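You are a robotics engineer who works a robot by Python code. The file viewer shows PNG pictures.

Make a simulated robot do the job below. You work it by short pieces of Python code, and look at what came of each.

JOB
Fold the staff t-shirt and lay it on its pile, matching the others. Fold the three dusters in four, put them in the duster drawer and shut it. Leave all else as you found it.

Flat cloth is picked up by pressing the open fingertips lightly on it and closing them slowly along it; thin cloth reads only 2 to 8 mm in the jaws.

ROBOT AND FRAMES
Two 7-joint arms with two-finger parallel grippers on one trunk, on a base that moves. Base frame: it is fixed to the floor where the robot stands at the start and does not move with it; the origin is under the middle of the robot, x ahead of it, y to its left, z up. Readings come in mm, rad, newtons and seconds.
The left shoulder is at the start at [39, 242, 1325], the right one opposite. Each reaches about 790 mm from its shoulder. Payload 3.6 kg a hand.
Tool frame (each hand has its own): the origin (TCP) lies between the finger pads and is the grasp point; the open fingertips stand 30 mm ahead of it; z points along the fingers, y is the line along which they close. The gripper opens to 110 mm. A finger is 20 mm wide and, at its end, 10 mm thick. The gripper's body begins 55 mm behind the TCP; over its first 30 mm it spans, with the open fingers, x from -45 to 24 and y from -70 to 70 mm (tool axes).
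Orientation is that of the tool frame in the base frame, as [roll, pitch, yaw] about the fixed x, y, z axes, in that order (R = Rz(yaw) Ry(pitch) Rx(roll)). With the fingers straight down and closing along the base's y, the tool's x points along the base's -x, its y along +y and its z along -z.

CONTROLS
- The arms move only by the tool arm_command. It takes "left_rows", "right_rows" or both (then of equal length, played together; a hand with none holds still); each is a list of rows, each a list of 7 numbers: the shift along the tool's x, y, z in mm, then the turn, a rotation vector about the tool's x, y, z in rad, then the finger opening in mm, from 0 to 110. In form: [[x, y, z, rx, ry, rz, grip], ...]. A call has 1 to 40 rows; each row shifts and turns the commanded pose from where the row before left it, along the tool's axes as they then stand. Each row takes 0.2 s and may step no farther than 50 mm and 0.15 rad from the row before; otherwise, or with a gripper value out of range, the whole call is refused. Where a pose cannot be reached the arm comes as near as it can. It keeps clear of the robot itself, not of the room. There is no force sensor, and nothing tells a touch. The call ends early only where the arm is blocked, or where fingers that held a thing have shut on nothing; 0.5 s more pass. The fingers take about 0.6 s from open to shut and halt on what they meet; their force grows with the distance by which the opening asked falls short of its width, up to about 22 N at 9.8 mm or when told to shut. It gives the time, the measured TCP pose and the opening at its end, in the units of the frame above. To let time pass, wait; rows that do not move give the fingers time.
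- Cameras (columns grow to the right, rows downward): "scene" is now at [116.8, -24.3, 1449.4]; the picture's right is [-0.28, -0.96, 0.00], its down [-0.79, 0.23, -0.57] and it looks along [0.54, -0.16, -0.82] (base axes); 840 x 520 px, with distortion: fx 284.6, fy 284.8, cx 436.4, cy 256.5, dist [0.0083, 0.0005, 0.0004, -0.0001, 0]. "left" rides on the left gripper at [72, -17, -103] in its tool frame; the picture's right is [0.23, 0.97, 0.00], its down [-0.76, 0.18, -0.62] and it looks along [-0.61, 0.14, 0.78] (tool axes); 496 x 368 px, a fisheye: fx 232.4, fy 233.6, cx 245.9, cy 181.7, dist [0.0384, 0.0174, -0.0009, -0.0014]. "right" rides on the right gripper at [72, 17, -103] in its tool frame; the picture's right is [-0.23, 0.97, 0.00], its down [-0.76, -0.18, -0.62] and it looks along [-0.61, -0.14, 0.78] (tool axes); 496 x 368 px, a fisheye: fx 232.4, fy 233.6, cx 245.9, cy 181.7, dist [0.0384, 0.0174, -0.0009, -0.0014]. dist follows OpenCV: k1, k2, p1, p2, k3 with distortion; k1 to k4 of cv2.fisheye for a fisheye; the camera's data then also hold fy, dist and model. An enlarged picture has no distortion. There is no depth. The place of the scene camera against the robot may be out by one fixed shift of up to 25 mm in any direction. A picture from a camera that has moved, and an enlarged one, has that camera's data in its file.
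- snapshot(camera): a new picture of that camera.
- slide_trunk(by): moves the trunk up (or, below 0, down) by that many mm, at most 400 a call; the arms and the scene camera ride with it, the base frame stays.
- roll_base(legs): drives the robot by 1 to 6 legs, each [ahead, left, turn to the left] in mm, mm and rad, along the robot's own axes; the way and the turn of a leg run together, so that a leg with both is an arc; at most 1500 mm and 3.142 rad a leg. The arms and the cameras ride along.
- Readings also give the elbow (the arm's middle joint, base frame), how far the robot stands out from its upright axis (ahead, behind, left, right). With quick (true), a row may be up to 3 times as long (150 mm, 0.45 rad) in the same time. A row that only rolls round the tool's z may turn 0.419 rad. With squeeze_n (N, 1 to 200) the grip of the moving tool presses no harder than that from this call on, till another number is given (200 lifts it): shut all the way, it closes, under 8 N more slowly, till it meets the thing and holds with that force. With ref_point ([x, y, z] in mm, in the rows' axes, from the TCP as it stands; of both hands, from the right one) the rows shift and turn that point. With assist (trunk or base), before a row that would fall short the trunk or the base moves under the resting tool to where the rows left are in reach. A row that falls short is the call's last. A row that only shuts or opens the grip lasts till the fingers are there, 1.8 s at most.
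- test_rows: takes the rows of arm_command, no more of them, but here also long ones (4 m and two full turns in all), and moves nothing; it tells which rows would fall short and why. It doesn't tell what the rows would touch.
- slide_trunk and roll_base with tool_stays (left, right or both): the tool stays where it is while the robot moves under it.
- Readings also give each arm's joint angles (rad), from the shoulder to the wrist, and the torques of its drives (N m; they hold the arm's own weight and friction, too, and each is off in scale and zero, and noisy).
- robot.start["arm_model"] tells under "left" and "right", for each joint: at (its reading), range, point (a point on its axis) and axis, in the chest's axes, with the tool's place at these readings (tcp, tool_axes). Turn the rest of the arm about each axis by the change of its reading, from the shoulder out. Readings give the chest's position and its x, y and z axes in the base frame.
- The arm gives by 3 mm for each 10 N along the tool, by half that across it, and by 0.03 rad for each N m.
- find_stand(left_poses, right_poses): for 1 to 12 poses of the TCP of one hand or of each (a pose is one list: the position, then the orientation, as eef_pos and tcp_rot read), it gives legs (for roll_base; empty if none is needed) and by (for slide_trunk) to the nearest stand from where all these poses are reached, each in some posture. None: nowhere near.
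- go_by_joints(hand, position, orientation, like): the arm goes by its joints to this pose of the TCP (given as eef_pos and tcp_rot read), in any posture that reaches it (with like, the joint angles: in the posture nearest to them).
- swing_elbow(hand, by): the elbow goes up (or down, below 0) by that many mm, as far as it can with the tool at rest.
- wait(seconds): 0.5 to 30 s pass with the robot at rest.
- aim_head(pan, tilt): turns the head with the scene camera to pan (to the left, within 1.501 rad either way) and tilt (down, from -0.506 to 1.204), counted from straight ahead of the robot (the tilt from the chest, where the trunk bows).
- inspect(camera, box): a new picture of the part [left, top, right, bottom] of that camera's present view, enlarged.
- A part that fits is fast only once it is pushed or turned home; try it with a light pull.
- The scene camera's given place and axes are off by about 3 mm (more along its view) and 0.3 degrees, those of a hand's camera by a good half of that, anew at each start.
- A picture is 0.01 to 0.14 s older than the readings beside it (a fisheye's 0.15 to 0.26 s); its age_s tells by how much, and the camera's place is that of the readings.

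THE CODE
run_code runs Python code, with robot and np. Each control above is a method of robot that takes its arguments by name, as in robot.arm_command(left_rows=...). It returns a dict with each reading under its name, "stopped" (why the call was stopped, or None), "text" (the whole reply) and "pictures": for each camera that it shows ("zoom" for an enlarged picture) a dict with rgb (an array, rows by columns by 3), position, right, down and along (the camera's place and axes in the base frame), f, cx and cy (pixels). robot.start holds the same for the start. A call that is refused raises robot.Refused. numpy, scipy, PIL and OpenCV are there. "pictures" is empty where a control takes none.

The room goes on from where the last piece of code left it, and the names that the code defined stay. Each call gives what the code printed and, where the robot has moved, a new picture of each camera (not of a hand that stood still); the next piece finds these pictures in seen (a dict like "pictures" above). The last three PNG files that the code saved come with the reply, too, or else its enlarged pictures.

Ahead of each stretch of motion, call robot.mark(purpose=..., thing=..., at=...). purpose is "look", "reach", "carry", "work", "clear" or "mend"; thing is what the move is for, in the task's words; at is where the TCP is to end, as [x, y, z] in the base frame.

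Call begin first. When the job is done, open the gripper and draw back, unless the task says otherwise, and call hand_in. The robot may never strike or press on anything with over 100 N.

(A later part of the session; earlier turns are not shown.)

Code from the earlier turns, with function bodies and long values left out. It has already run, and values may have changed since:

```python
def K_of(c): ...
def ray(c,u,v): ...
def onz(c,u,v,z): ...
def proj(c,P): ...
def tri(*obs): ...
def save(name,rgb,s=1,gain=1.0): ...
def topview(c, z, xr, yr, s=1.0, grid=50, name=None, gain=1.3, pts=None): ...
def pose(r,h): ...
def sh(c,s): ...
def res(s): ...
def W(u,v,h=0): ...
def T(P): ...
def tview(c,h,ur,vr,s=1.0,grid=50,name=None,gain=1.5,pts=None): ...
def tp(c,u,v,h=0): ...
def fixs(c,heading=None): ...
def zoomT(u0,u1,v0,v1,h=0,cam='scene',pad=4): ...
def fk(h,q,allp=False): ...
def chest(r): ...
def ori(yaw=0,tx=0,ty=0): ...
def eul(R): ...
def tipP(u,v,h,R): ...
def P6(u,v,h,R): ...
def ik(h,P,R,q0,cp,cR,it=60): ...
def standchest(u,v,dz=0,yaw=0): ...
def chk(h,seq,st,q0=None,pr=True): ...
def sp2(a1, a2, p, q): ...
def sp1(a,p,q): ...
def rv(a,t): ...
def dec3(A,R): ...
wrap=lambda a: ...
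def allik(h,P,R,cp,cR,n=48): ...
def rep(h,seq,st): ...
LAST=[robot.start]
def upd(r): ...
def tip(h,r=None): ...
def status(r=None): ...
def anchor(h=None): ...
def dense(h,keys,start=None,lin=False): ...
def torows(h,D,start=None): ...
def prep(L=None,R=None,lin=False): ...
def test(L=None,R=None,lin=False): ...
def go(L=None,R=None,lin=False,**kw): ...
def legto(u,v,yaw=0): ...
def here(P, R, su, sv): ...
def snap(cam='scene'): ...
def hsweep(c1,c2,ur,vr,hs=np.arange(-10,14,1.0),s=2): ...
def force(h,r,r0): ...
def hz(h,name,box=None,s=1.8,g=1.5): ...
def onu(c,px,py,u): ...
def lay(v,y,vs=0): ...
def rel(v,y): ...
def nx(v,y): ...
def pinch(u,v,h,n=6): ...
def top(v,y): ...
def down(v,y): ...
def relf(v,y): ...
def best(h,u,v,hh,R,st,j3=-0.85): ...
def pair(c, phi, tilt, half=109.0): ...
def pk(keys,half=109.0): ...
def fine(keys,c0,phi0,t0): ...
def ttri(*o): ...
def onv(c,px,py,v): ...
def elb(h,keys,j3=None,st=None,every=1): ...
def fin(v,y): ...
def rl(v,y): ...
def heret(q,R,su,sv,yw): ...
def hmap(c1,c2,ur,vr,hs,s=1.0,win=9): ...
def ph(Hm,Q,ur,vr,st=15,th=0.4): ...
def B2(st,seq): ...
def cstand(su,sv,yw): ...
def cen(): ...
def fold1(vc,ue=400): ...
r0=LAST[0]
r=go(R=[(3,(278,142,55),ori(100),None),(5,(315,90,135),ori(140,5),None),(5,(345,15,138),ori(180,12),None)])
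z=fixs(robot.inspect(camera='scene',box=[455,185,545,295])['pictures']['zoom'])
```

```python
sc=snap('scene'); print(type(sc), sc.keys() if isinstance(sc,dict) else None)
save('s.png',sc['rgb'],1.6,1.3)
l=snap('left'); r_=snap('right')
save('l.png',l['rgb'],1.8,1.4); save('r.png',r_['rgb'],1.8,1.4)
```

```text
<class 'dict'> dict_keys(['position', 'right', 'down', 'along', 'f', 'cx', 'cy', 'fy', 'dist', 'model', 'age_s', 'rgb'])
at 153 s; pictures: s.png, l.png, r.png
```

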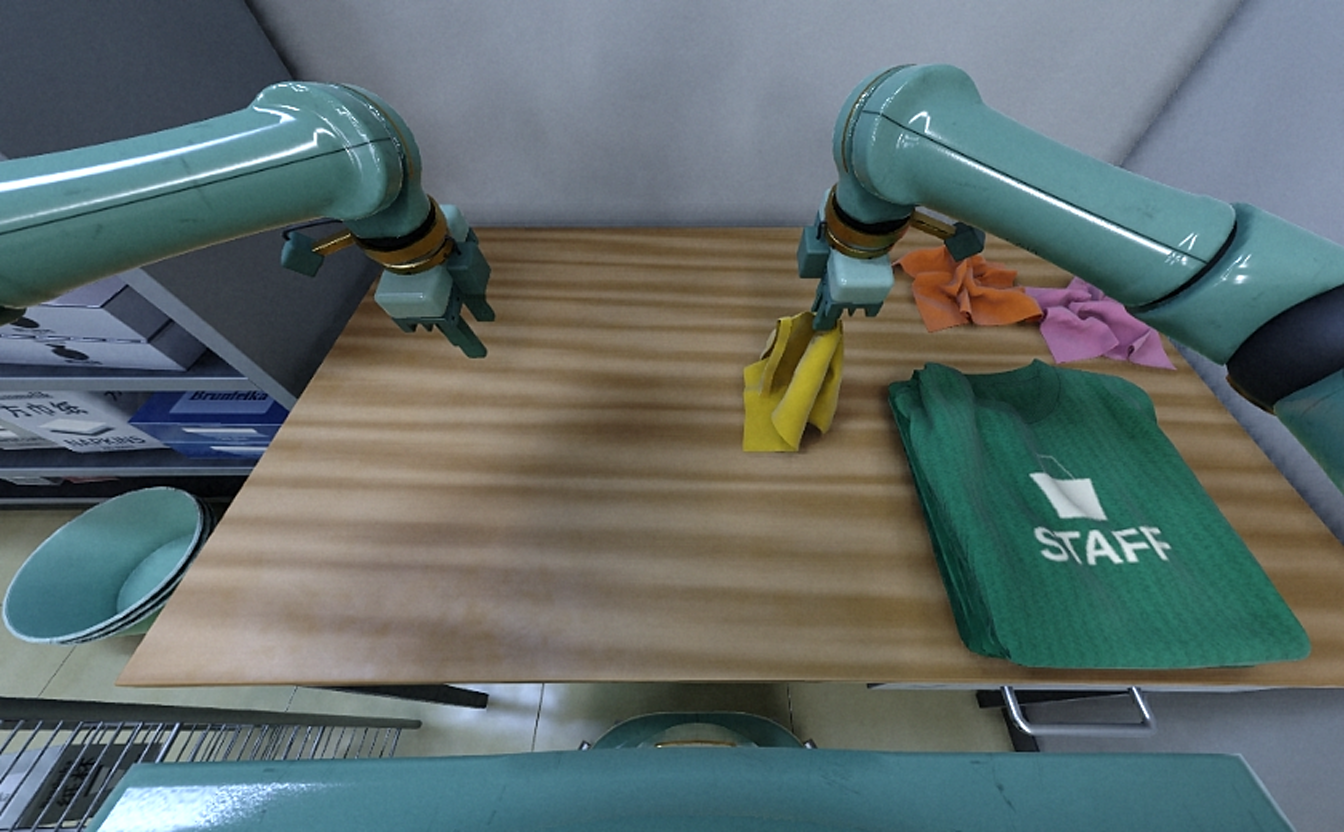

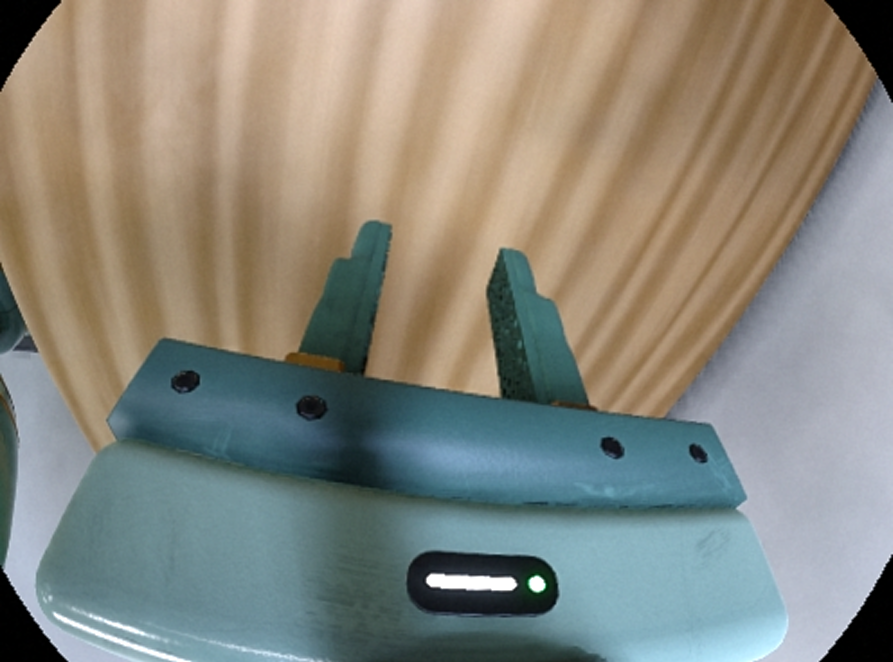

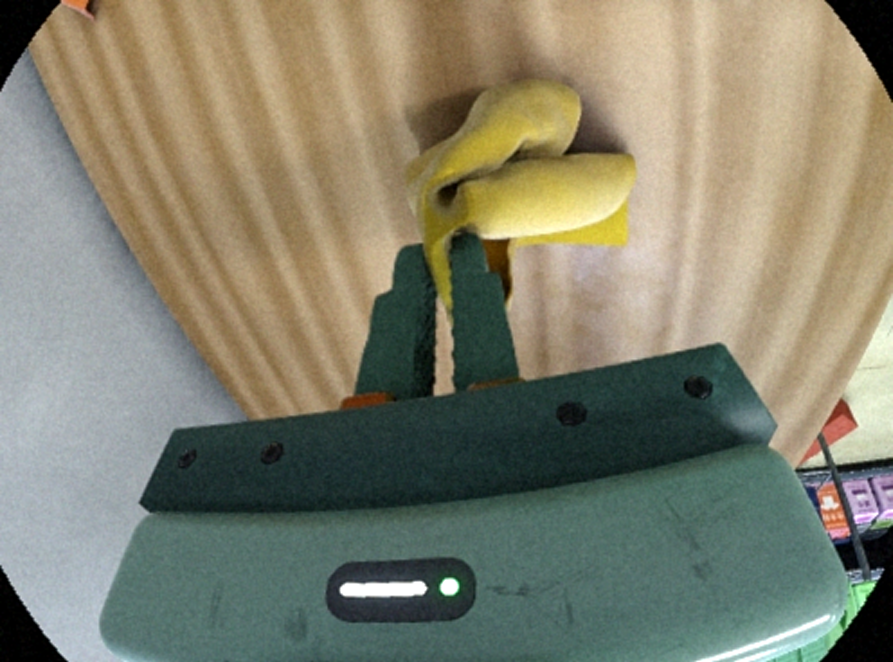

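```python
z=robot.inspect(camera='scene',box=[430,170,570,300])['pictures']['zoom']
save('z.png',z['rgb'],1.4,1.4); print(z['rgb'].shape)
```

```text
(519, 840, 3)
at 153 s; pictures: z.png
```

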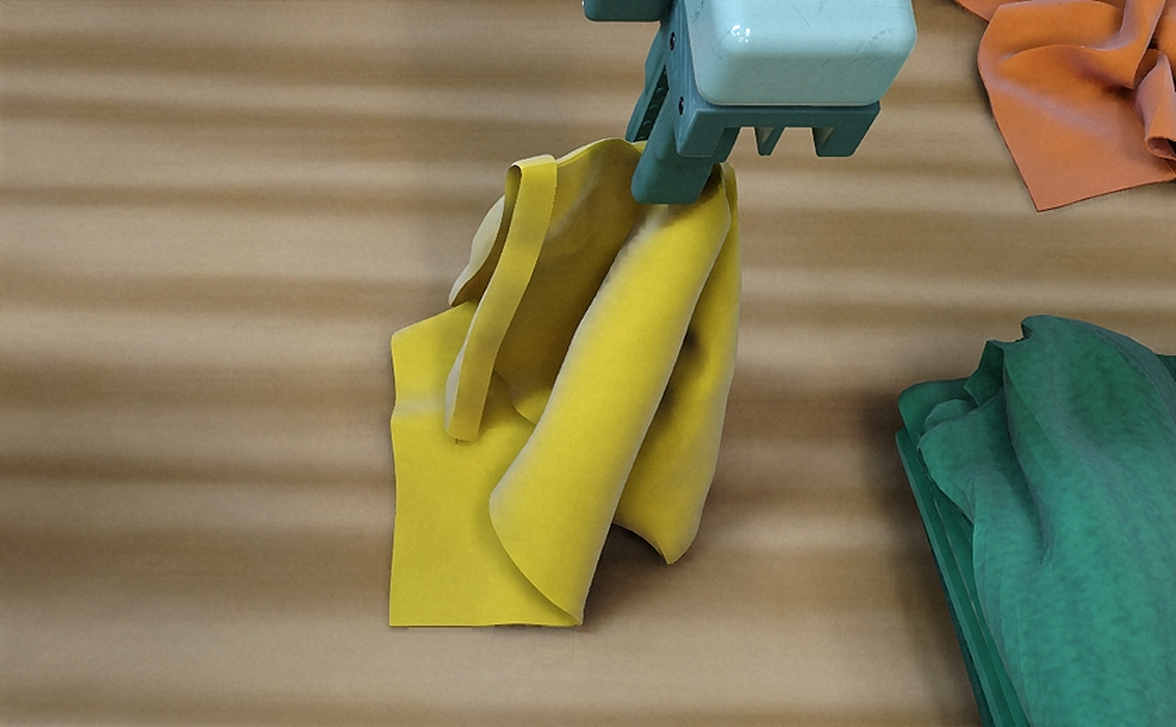

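```python
K=[(5,(320,60,215),ori(150,22,5),None),(8,(260,140,280),ori(90,30,12),None)]
test(R=K)
print(elb('right',K,every=3))
for j in robot.start['arm_model']['right']['joints'] if 'joints' in robot.start['arm_model']['right'] else []: print(j['range'])
```

```text
13 rows: every row is in reach
[[ 154. -231.  309.]
 [ 159. -228.  329.]
 [ 165. -221.  354.]
 [ 171. -207.  376.]
 [ 181. -181.  388.]
 [ 181. -181.  388.]]
at 153 s; pictures: scene
```

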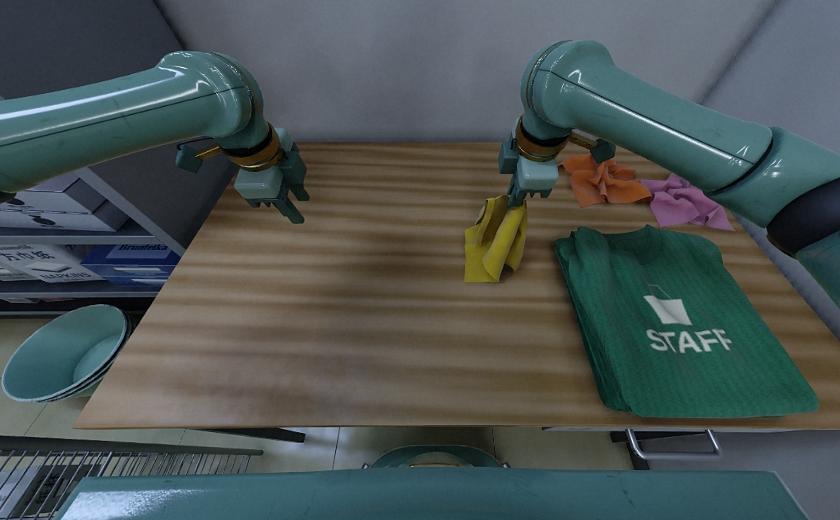

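```python
robot.mark(purpose='mend',thing='yellow duster',at=[float(x) for x in tipP(260,140,280,ori(90,30,12))])
r=go(R=K)
z=zoomT(120,420,20,260,h=130); save('z.png',z['rgb'],1.3,1.4)
```

```text
t 156.5 stopped None base [-199.  153.] 0.3 out [570.0, 300.0, 530.0, 410.0] chest [421.5, 146.0, 1175.8]
  left tip [330.4 398.8 130.7] z [ 0.17  0.   -0.98] yaw 0 w 38.0 q [ 1.63  0.87 -1.52  1.83  1.91 -1.77 -0.06] el [102. 617. 351.]
  right tip [260.8 138.8 279.9] z [ 0.49  0.2  -0.85] yaw 93 w 8.6 q [ 1.9   0.44 -1.4   2.15  1.89 -1.89  2.32] el [ 172. -191.  425.]
  err right [ 0.9 -1.3 -0.1] tq [8.85, 0.74, 5.86, -2.33, -0.58, -0.07, 0.0]
at 157 s; pictures: scene, right, z.png
```

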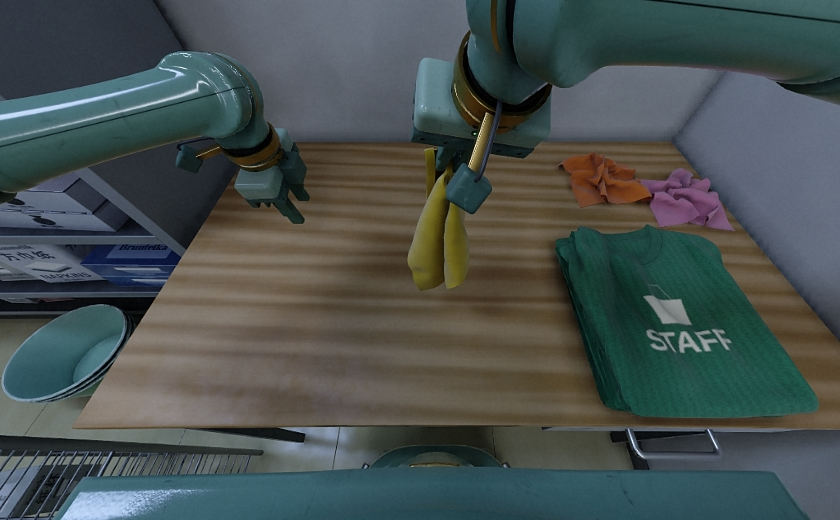

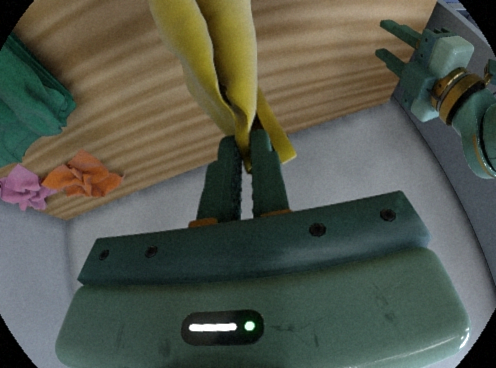

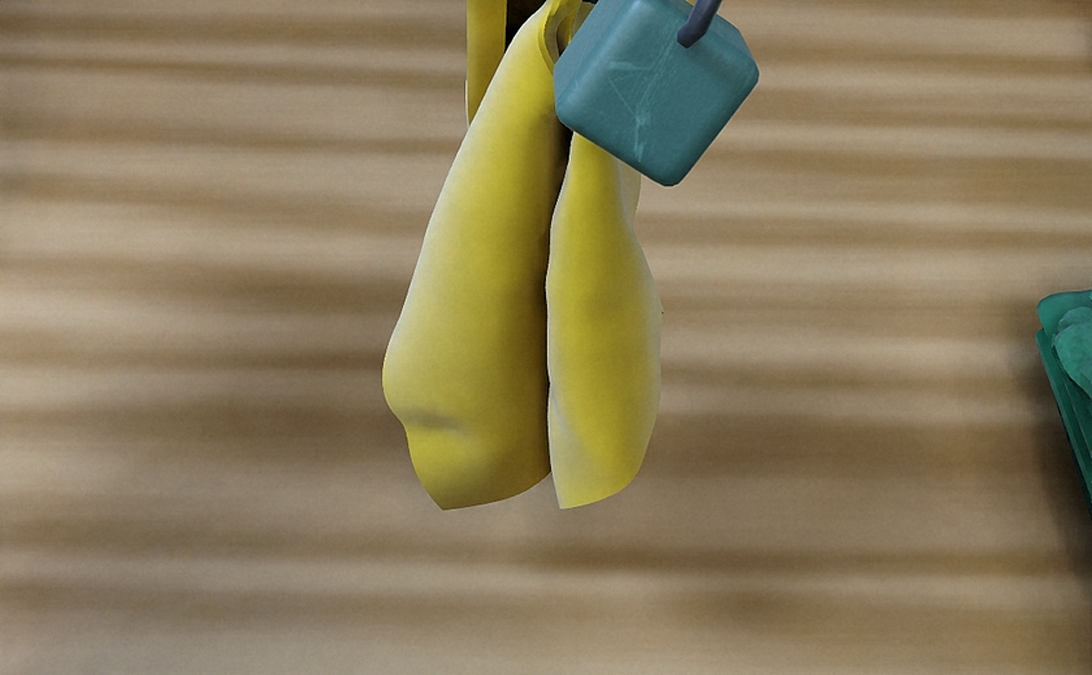

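```python
K=[(3,(300,140,235),ori(92,30,10),None),(4,(390,140,140),ori(95,30,8),None),(4,(490,135,50),ori(100,30,8),None)]
t=test(R=K)
if 'every row' in t['text']:
    robot.mark(purpose='mend',thing='yellow duster',at=[float(x) for x in tipP(490,135,50,ori(100,30,8))])
    r=go(R=K)
    z=zoomT(200,520,20,260,h=0); save('z.png',z['rgb'],1.3,1.4)
```

```text
11 rows: every row is in reach
t 161.6 stopped None base [-199.  153.] 0.3 out [700.0, 300.0, 530.0, 330.0] chest [421.6, 146.1, 1175.3]
  left tip [330.3 398.9 130.8] z [ 0.17  0.   -0.98] yaw 0 w 38.0 q [ 1.63  0.87 -1.52  1.83  1.91 -1.77 -0.05] el [102. 618. 350.]
  right tip [490.2 133.5  48.8] z [ 0.5   0.13 -0.86] yaw 101 w 8.4 q [ 1.39  0.15 -1.42  1.05  1.22 -1.25  1.18] el [ 178. -101.  270.]
  err right [ 0.2 -1.4 -1.2] tq [12.92, -2.48, 5.2, 2.76, -0.27, 0.34, 0.01]
at 162 s; pictures: scene, right, z.png
```

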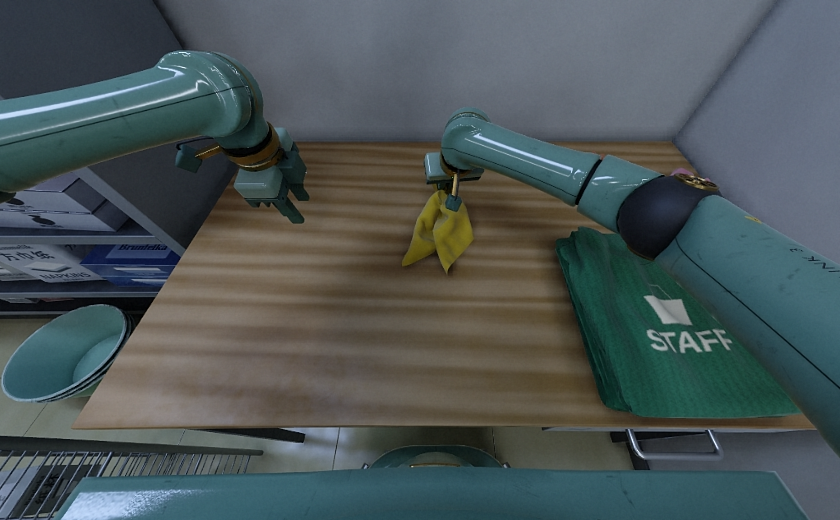

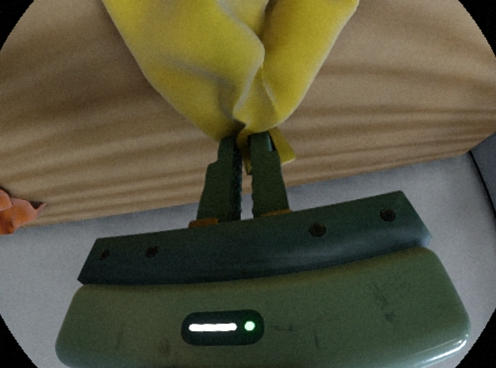

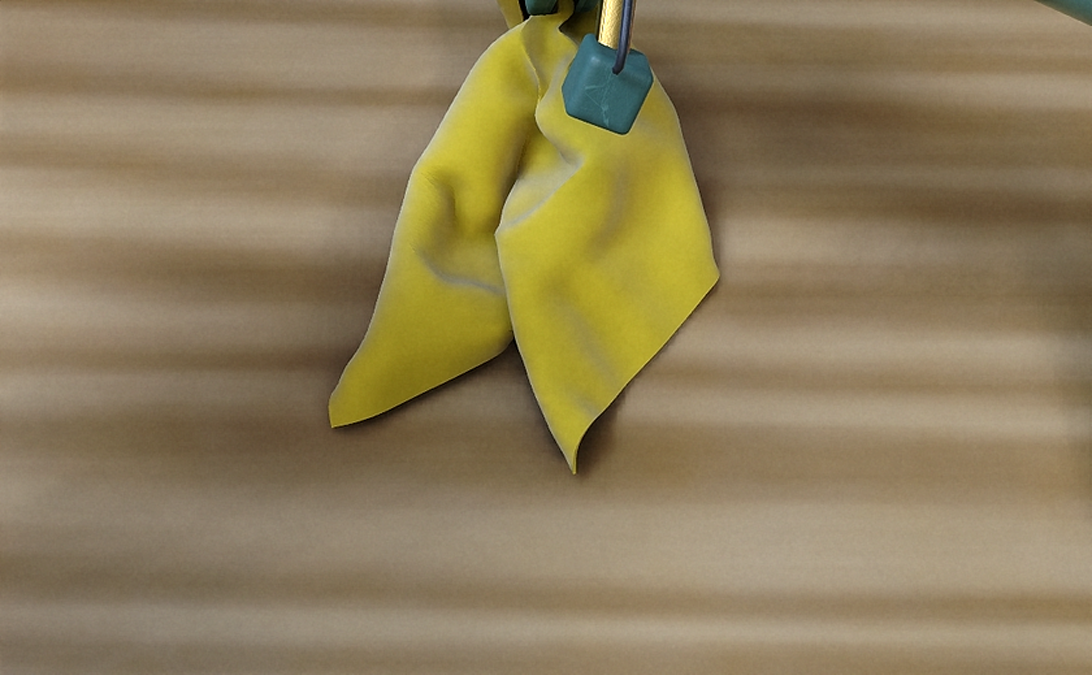

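```python
z=zoomT(260,400,70,230,h=0); save('z.png',z['rgb'],1.4,1.5)
tview(z,2,(240,440),(40,260),4,20,'t.png')
l=snap('left'); save('l.png',l['rgb'],1.8,1.4)
```

```text
at 162 s; pictures: z.png, t.png, l.png
```

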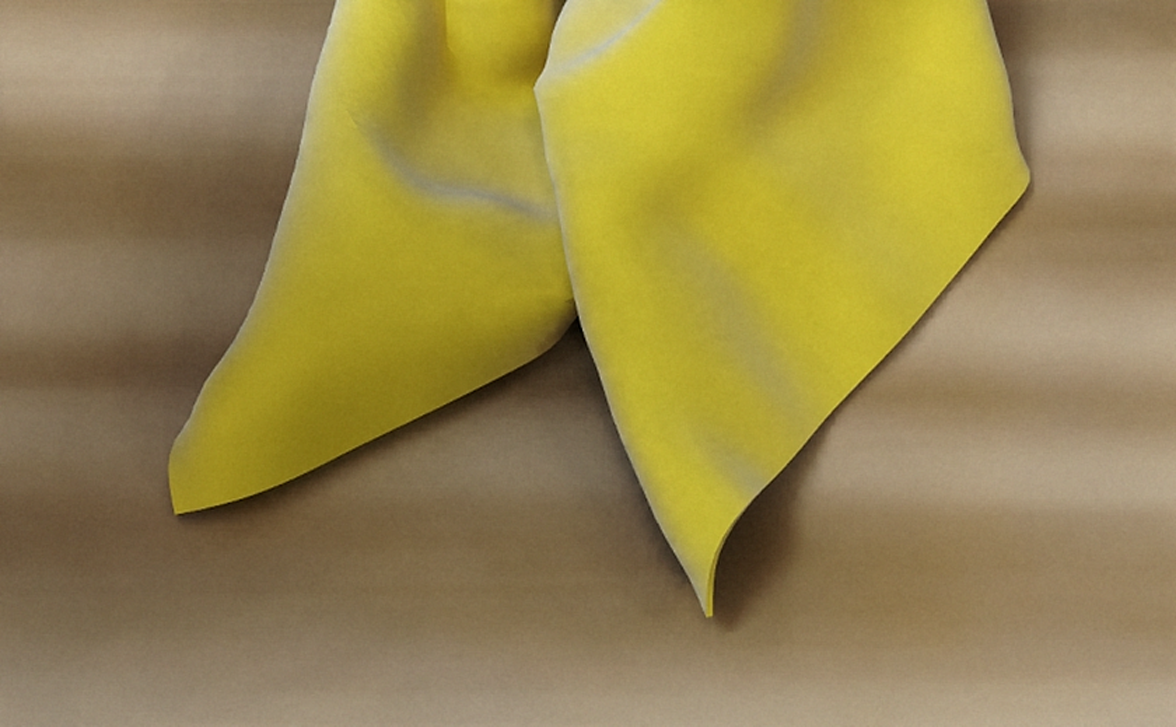

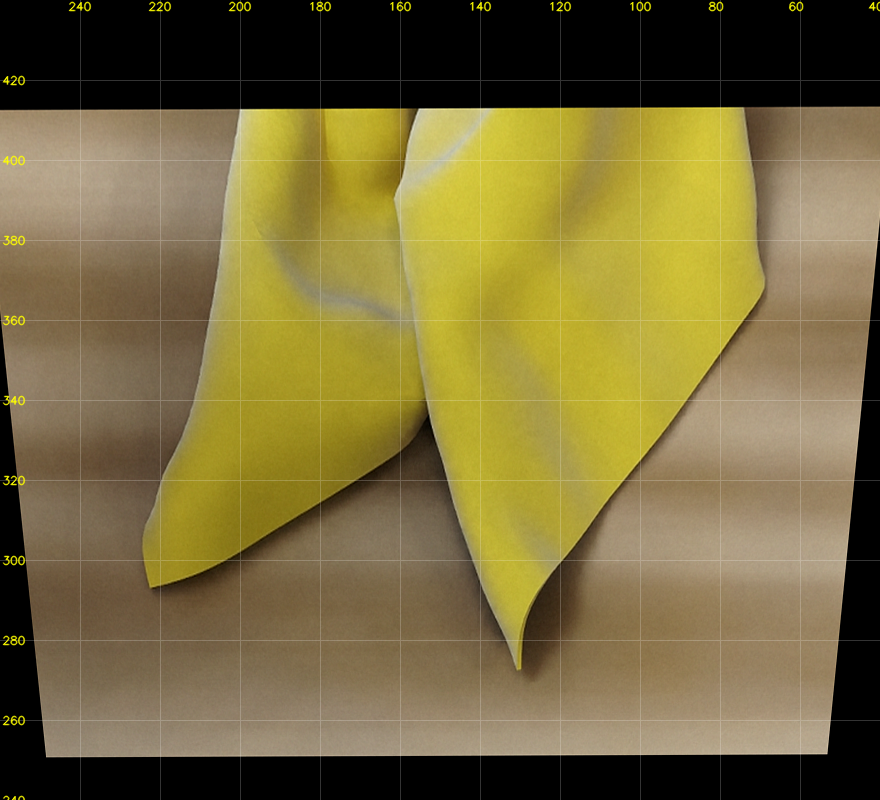

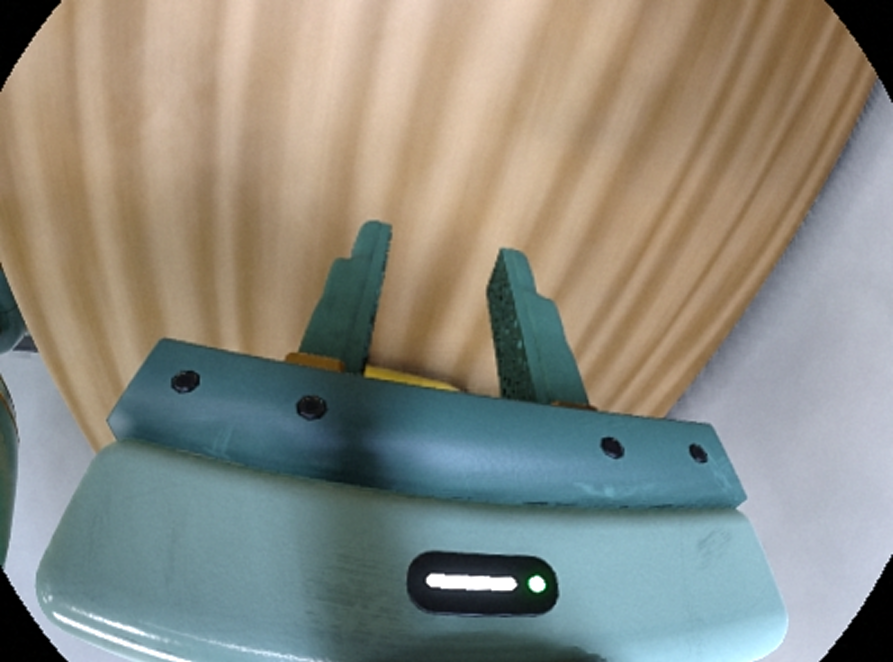

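```python
KR=[(2,(490,135,52),None,30),(3,(470,115,120),ori(120,25,5),34),(7,(340,10,125),ori(170,8,0),34)]
KL=[(3,(328,380,128),ori(3,9),36),(9,(317,197,45),ori(30,0),30)]
t=test(L=KL,R=KR)
if 'every row' in t['text']:
    robot.mark(purpose='mend',thing='yellow duster',at=[float(x) for x in tipP(317,197,45,ori(30,0))])
    r=go(L=KL,R=KR)
    zl=hz('left','zl.png',[120,60,380,260]); 
    z=zoomT(240,560,40,260,h=0); save('z.png',z['rgb'],1.3,1.5)
    tview(zl,2,(260,400),(130,270),5,20,'t.png')
```

```text
12 rows: every row is in reach
t 165.1 stopped None base [-199.  153.] 0.3 out [580.0, 300.0, 350.0, 460.0] chest [421.6, 146.0, 1175.8]
  left tip [317.4 195.8  44.7] z [-0.    0.01 -1.  ] yaw 30 w 29.2 q [ 1.56  0.24 -1.67  1.42  1.94 -1.7   0.65] el [184. 447. 316.]
  right tip [340.5   8.9 124.8] z [ 0.14  0.   -0.99] yaw 170 w 34.8 q [ 1.57  0.6  -1.44  1.71  1.93 -1.9   0.31] el [ 154. -236.  330.]
  err left [ 0.4 -1.4 -0.3] tq [18.44, -0.63, 5.04, 0.97, -0.17, 0.2, -0.02]
  err right [ 0.5 -1.2 -0.2] tq [11.13, -0.28, 5.98, 0.64, -0.11, -0.08, 0.03]
at 165 s; pictures: scene, right, left, zl.png, z.png, t.png
```

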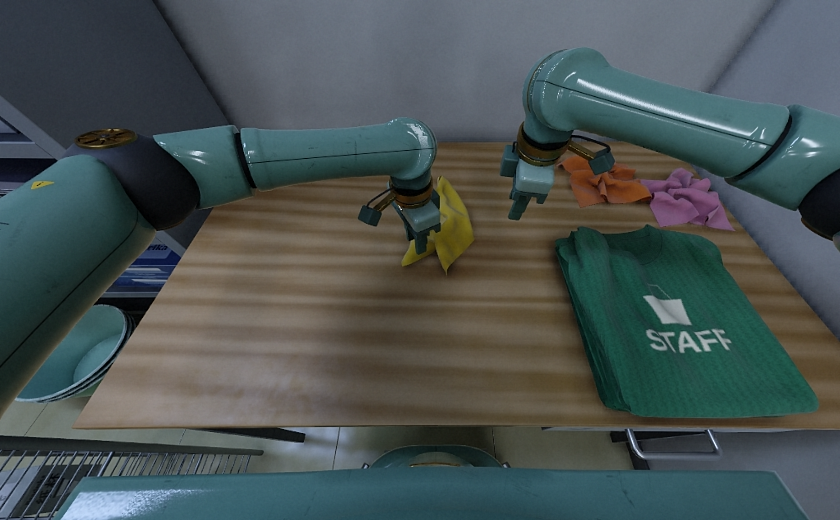

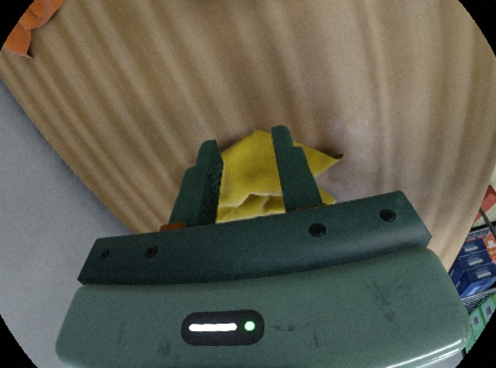

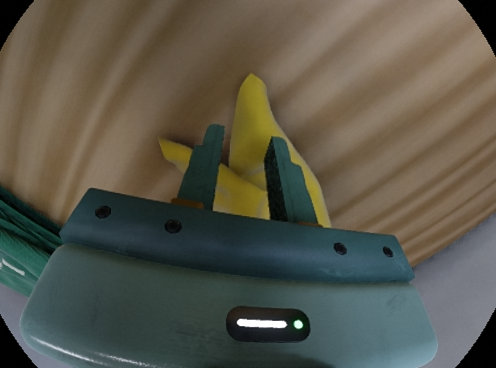

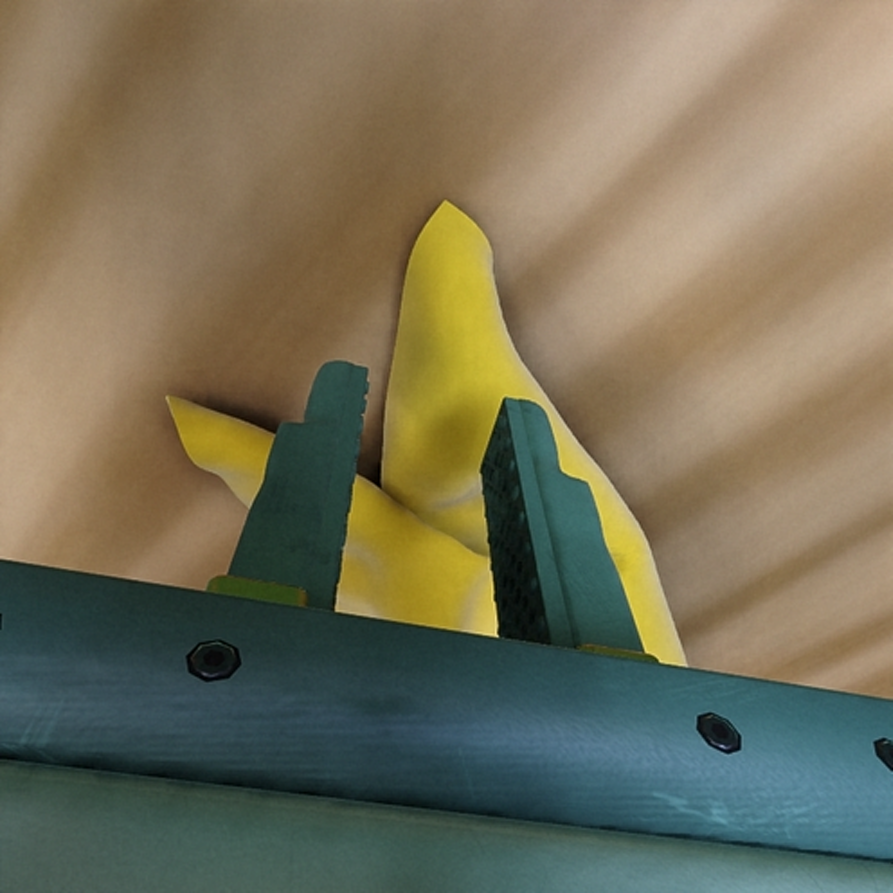

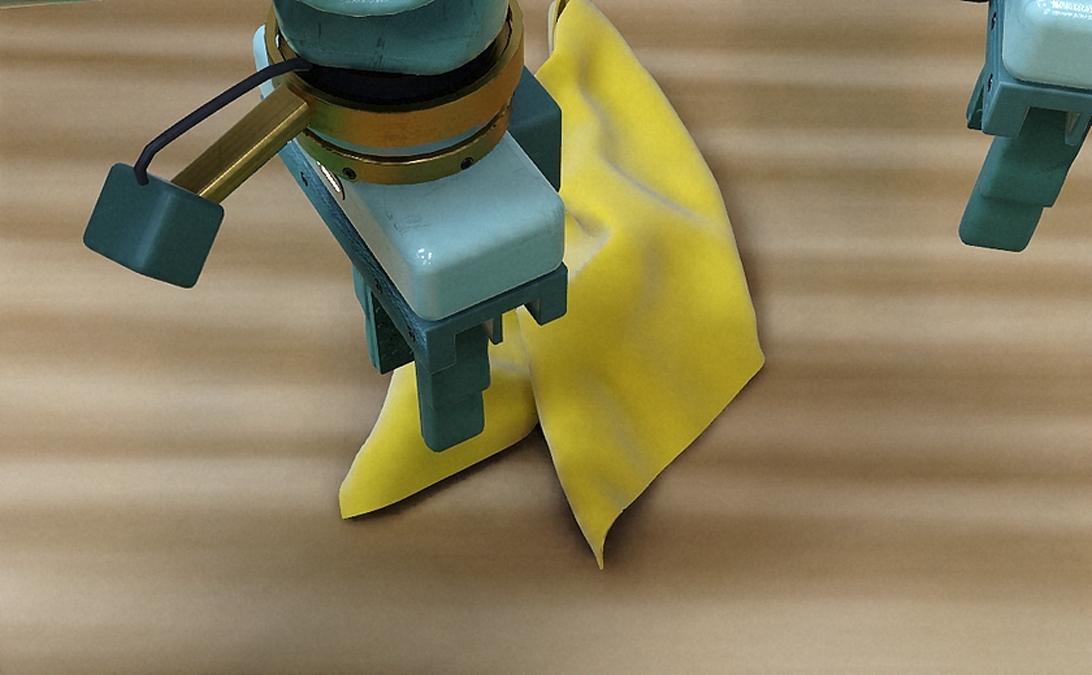

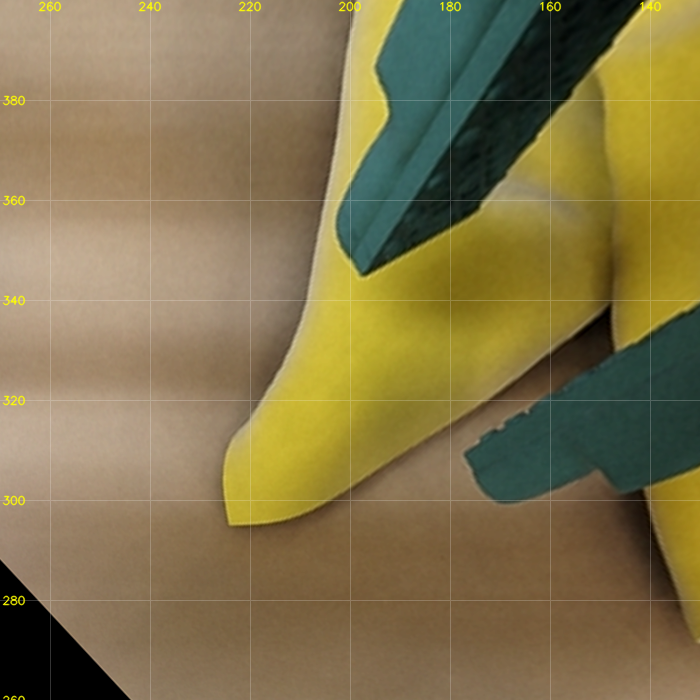

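```python
robot.mark(purpose='mend',thing='yellow duster',at=[float(x) for x in tipP(315.5,195.5,-5,ori(30,0))])
r0=LAST[0]
r=go(L=[(2,(315.5,195.5,8),ori(30,0),28),(2,(315.5,195.5,-5),None,28),(2,None,None,12),(1,None,None,0)],lin=True)
print(force('left',r,r0))
hz('left','zl.png',[150,60,350,230])
```

```text
t 172.3 stopped None base [-199.  153.] 0.3 out [580.0, 300.0, 350.0, 460.0] chest [421.0, 146.1, 1175.9]
  left tip [316.9 194.9  -1.6] z [ 0.  0. -1.] yaw 30 w 4.2 q [ 1.47  0.22 -1.68  1.35  1.83 -1.62  0.6 ] el [178. 440. 287.]
  right tip [340.4   9.2 125.1] z [ 0.14  0.   -0.99] yaw 170 w 34.8 q [ 1.57  0.59 -1.44  1.7   1.93 -1.9   0.32] el [ 154. -235.  330.]
  err left [ 1.3 -0.7  3.4] tq [13.0, -1.95, 2.95, 1.01, 0.22, 0.34, 0.04]
[ 1.7  2.  10.1]
at 172 s; pictures: scene, left, zl.png
```

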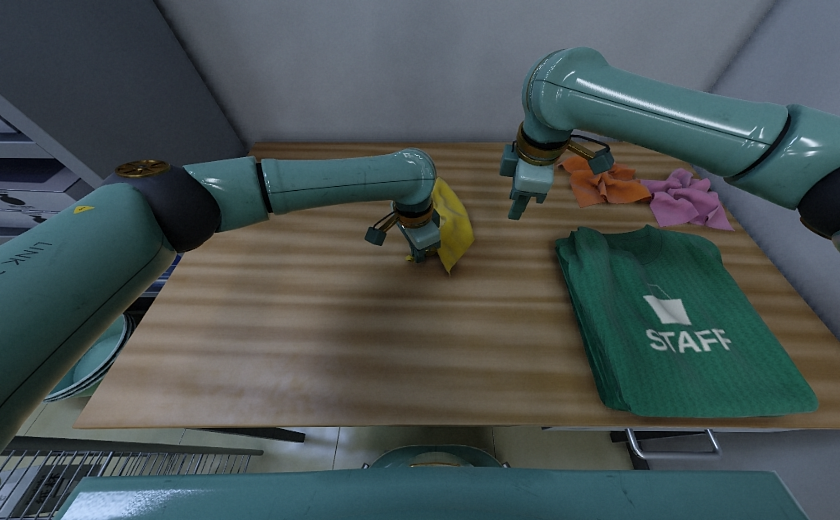

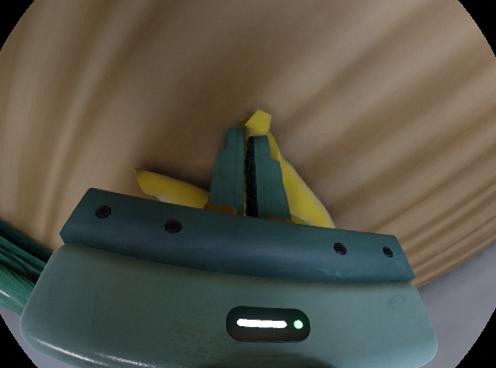

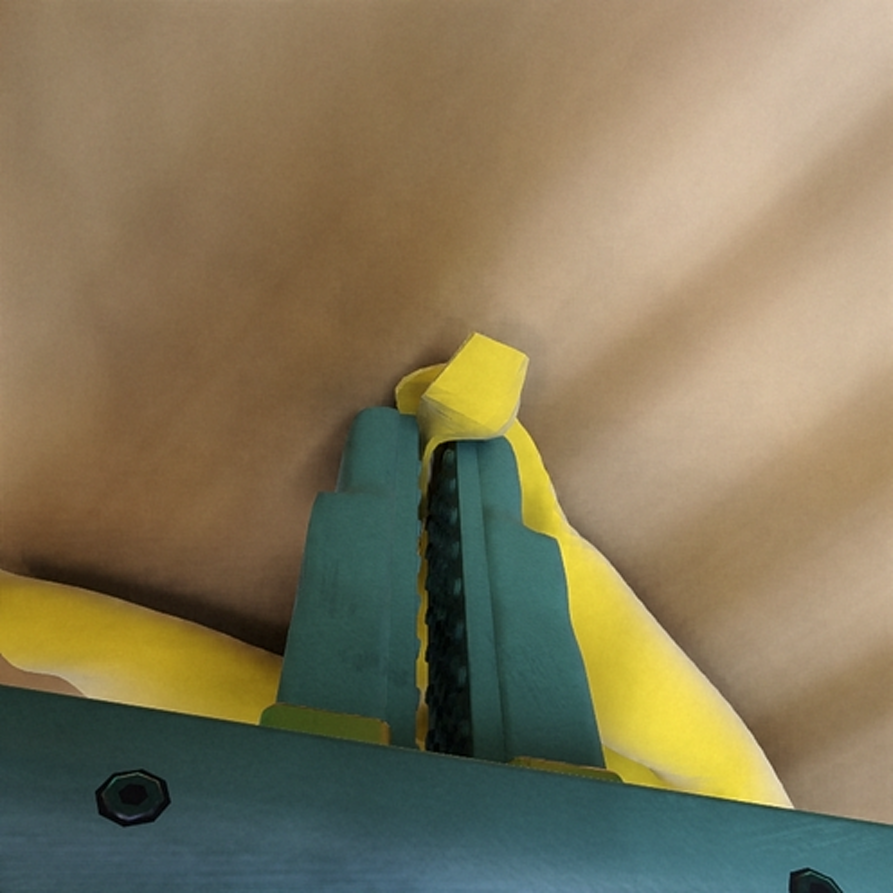

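```python
K=[(2,(314,215,35),ori(27,0),None),(4,(305,320,55),ori(12,0),None),(4,(295,410,35),ori(0,0),None)]
t=test(L=K)
if 'every row' in t['text']:
    robot.mark(purpose='mend',thing='yellow duster',at=[float(x) for x in tipP(295,410,35,ori(0,0))])
    r=go(L=K)
    z=zoomT(220,560,60,460,h=0); save('z.png',z['rgb'],1.4,1.5)
    tview(z,2,(220,560),(40,460),2.4,20,'t.png')
```

```text
10 rows: every row is in reach
t 174.9 stopped None base [-199.  153.] 0.3 out [580.0, 300.0, 520.0, 460.0] chest [421.3, 146.0, 1175.8]
  left tip [295.7 409.3  36. ] z [-0.  0. -1.] yaw 0 w 2.4 q [ 1.45  0.85 -1.56  1.74  1.87 -1.69 -0.15] el [ 97. 614. 309.]
  right tip [340.8   8.9 124.8] z [ 0.14  0.   -0.99] yaw 170 w 34.8 q [ 1.57  0.59 -1.44  1.7   1.93 -1.9   0.32] el [ 154. -235.  330.]
  err left [ 0.7 -0.8  1. ] tq [15.58, 1.16, 4.79, 1.24, -0.05, 0.07, 0.04]
at 175 s; pictures: scene, left, z.png, t.png
```

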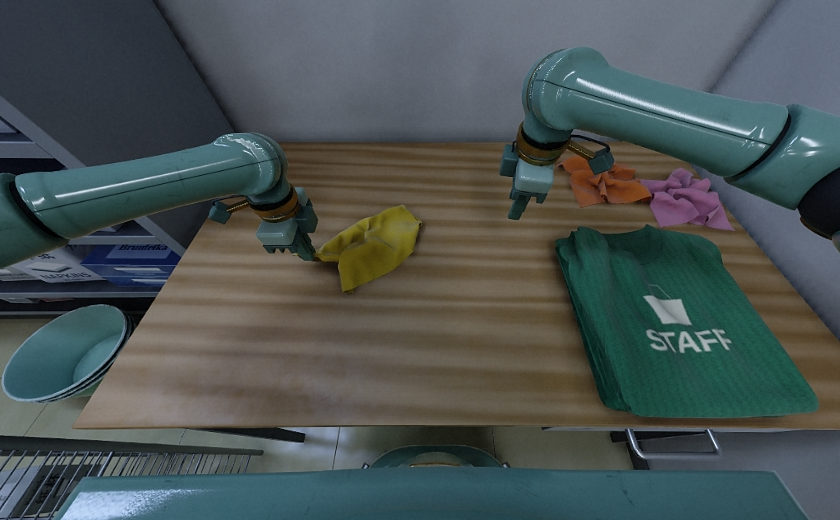

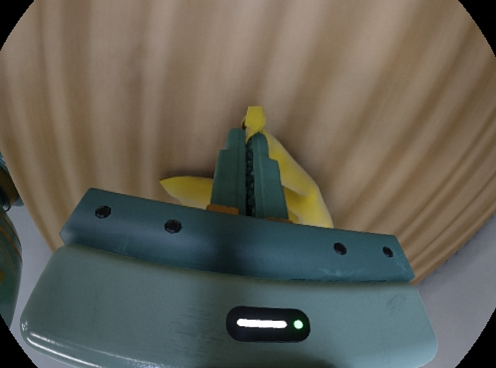

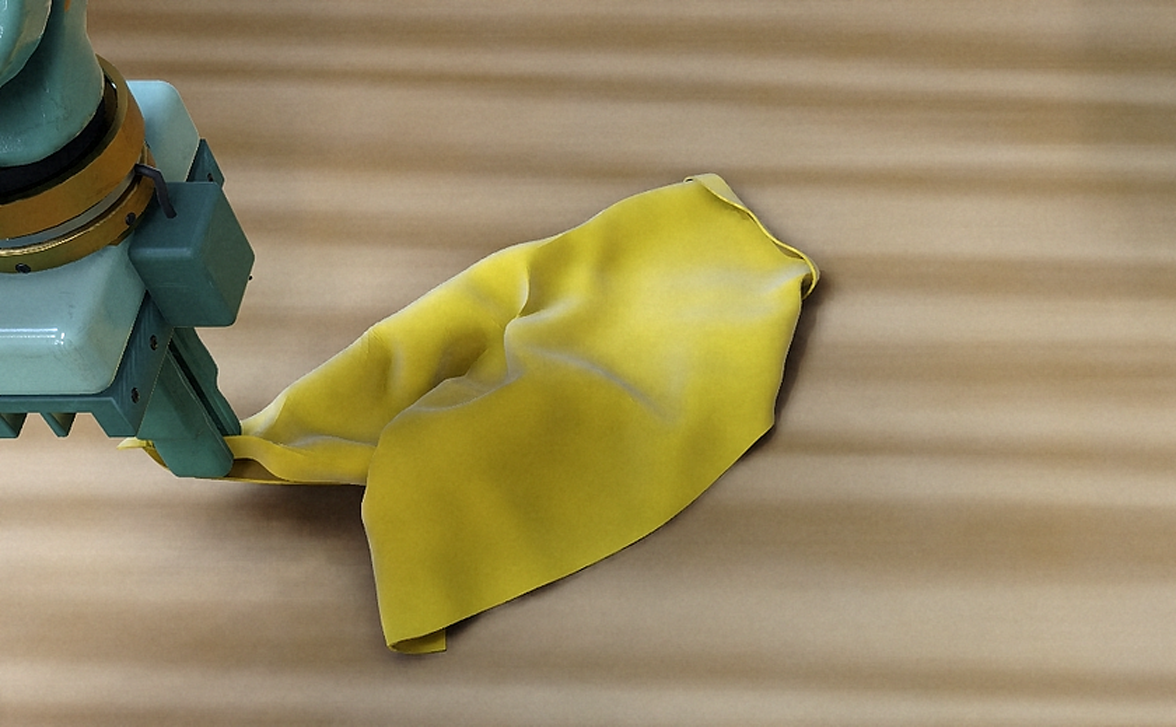

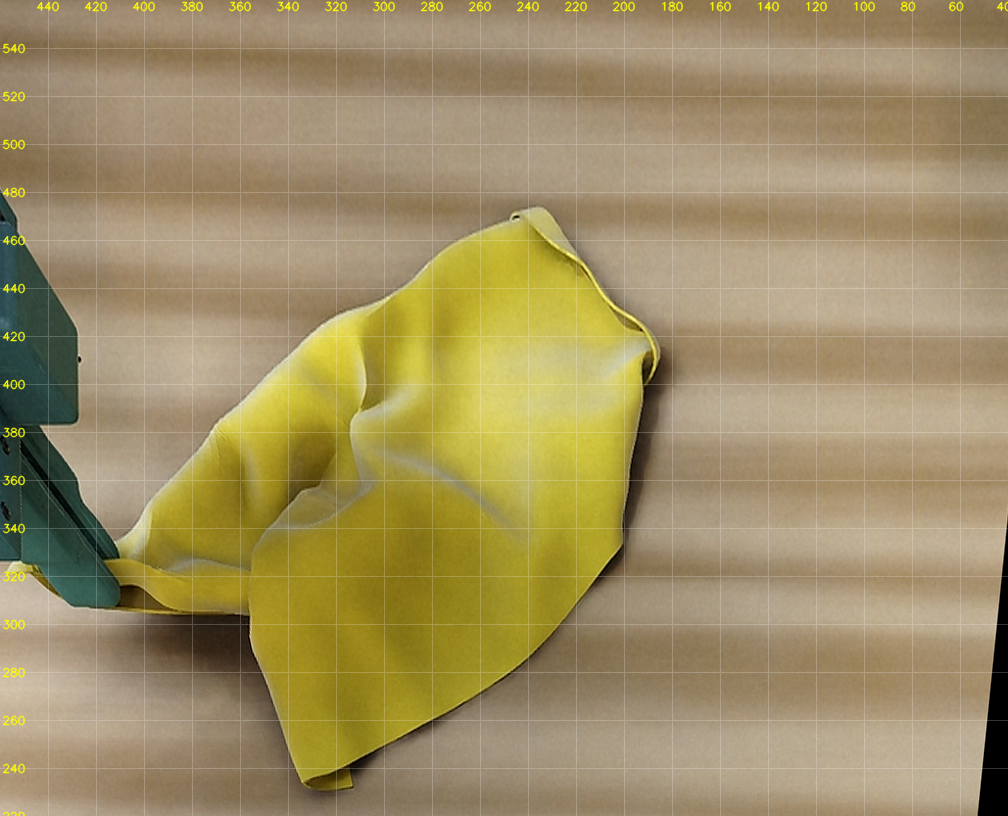

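```python
K=[(3,(305,380,130),ori(0,10,3),None),(4,(315,330,280),ori(0,28,10),None),(4,(320,290,400),ori(0,42,16),None)]
t=test(L=K); print(elb('left',K,every=3))
if 'every row' in t['text']:
    robot.mark(purpose='mend',thing='yellow duster',at=[float(x) for x in tipP(320,290,400,ori(0,42,16))])
    r=go(L=K)
    z=robot.inspect(camera='scene',box=[230,30,470,290])['pictures']['zoom']; z=fixs(z); save('z.png',z['rgb'],1.6,1.5)
```

```text
11 rows: every row is in reach
[[100. 615. 322.]
 [115. 605. 377.]
 [129. 570. 451.]
 [126. 530. 511.]
 [129. 518. 519.]]
t 177.5 stopped None base [-199.  153.] 0.3 out [580.0, 300.0, 420.0, 460.0] chest [421.2, 146.1, 1175.8]
  left tip [320.7 288.3 400.2] z [ 0.66  0.25 -0.71] yaw -8 w 2.4 q [ 2.33  0.48 -1.62  1.95  2.16 -2.2   0.58] el [119. 516. 535.]
  right tip [340.9   9.2 124.7] z [ 0.14  0.   -0.99] yaw 170 w 34.8 q [ 1.57  0.59 -1.44  1.7   1.93 -1.9   0.32] el [ 154. -235.  330.]
  err left [ 0.8 -1.8  0.3] tq [13.19, 0.35, 4.44, -2.95, -0.85, -0.13, -0.01]
at 178 s; pictures: scene, left, z.png
```

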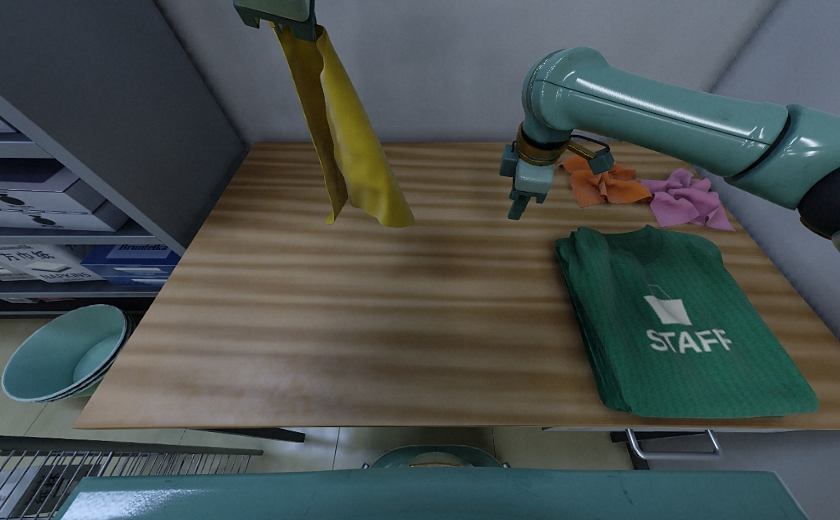

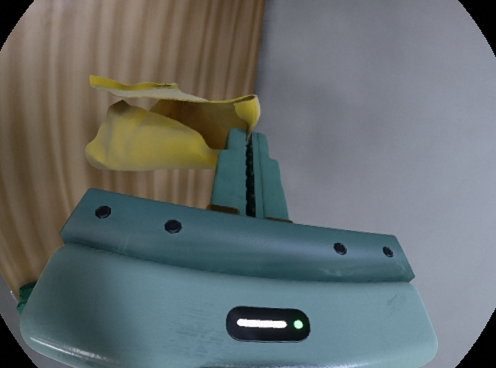

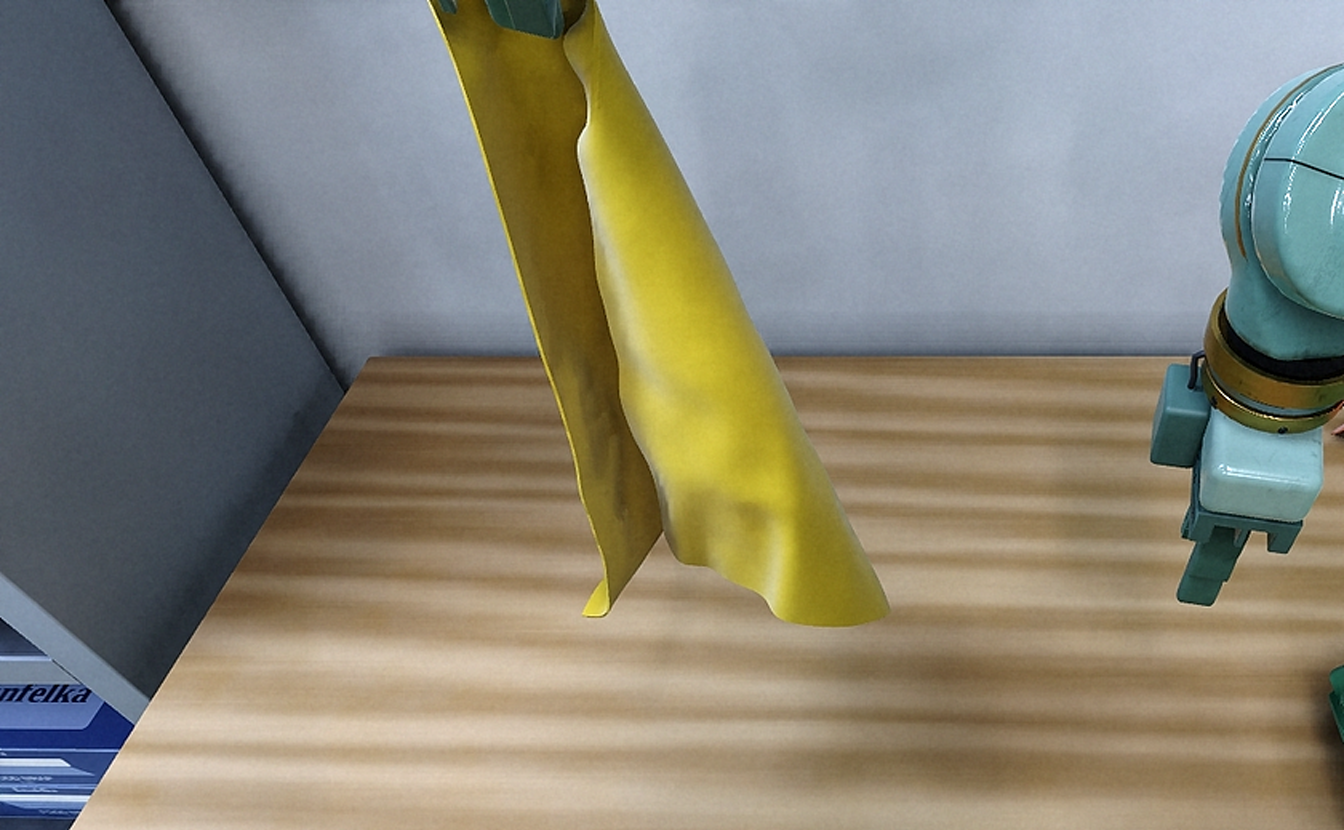

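```python
zl=hz('left','zl.png',[70,55,280,190],1.8,1.6)
z2=fixs(robot.inspect(camera='scene',box=[305,150,435,240])['pictures']['zoom']); save('z2.png',z2['rgb'],1.4,1.6)
rr=snap('right'); save('r.png',rr['rgb'],1.8,1.5)
print(zl['rgb'].shape,z2['rgb'].shape)
```

```text
(496, 496, 3) (519, 840, 3)
at 182 s; pictures: zl.png, z2.png, r.png
```

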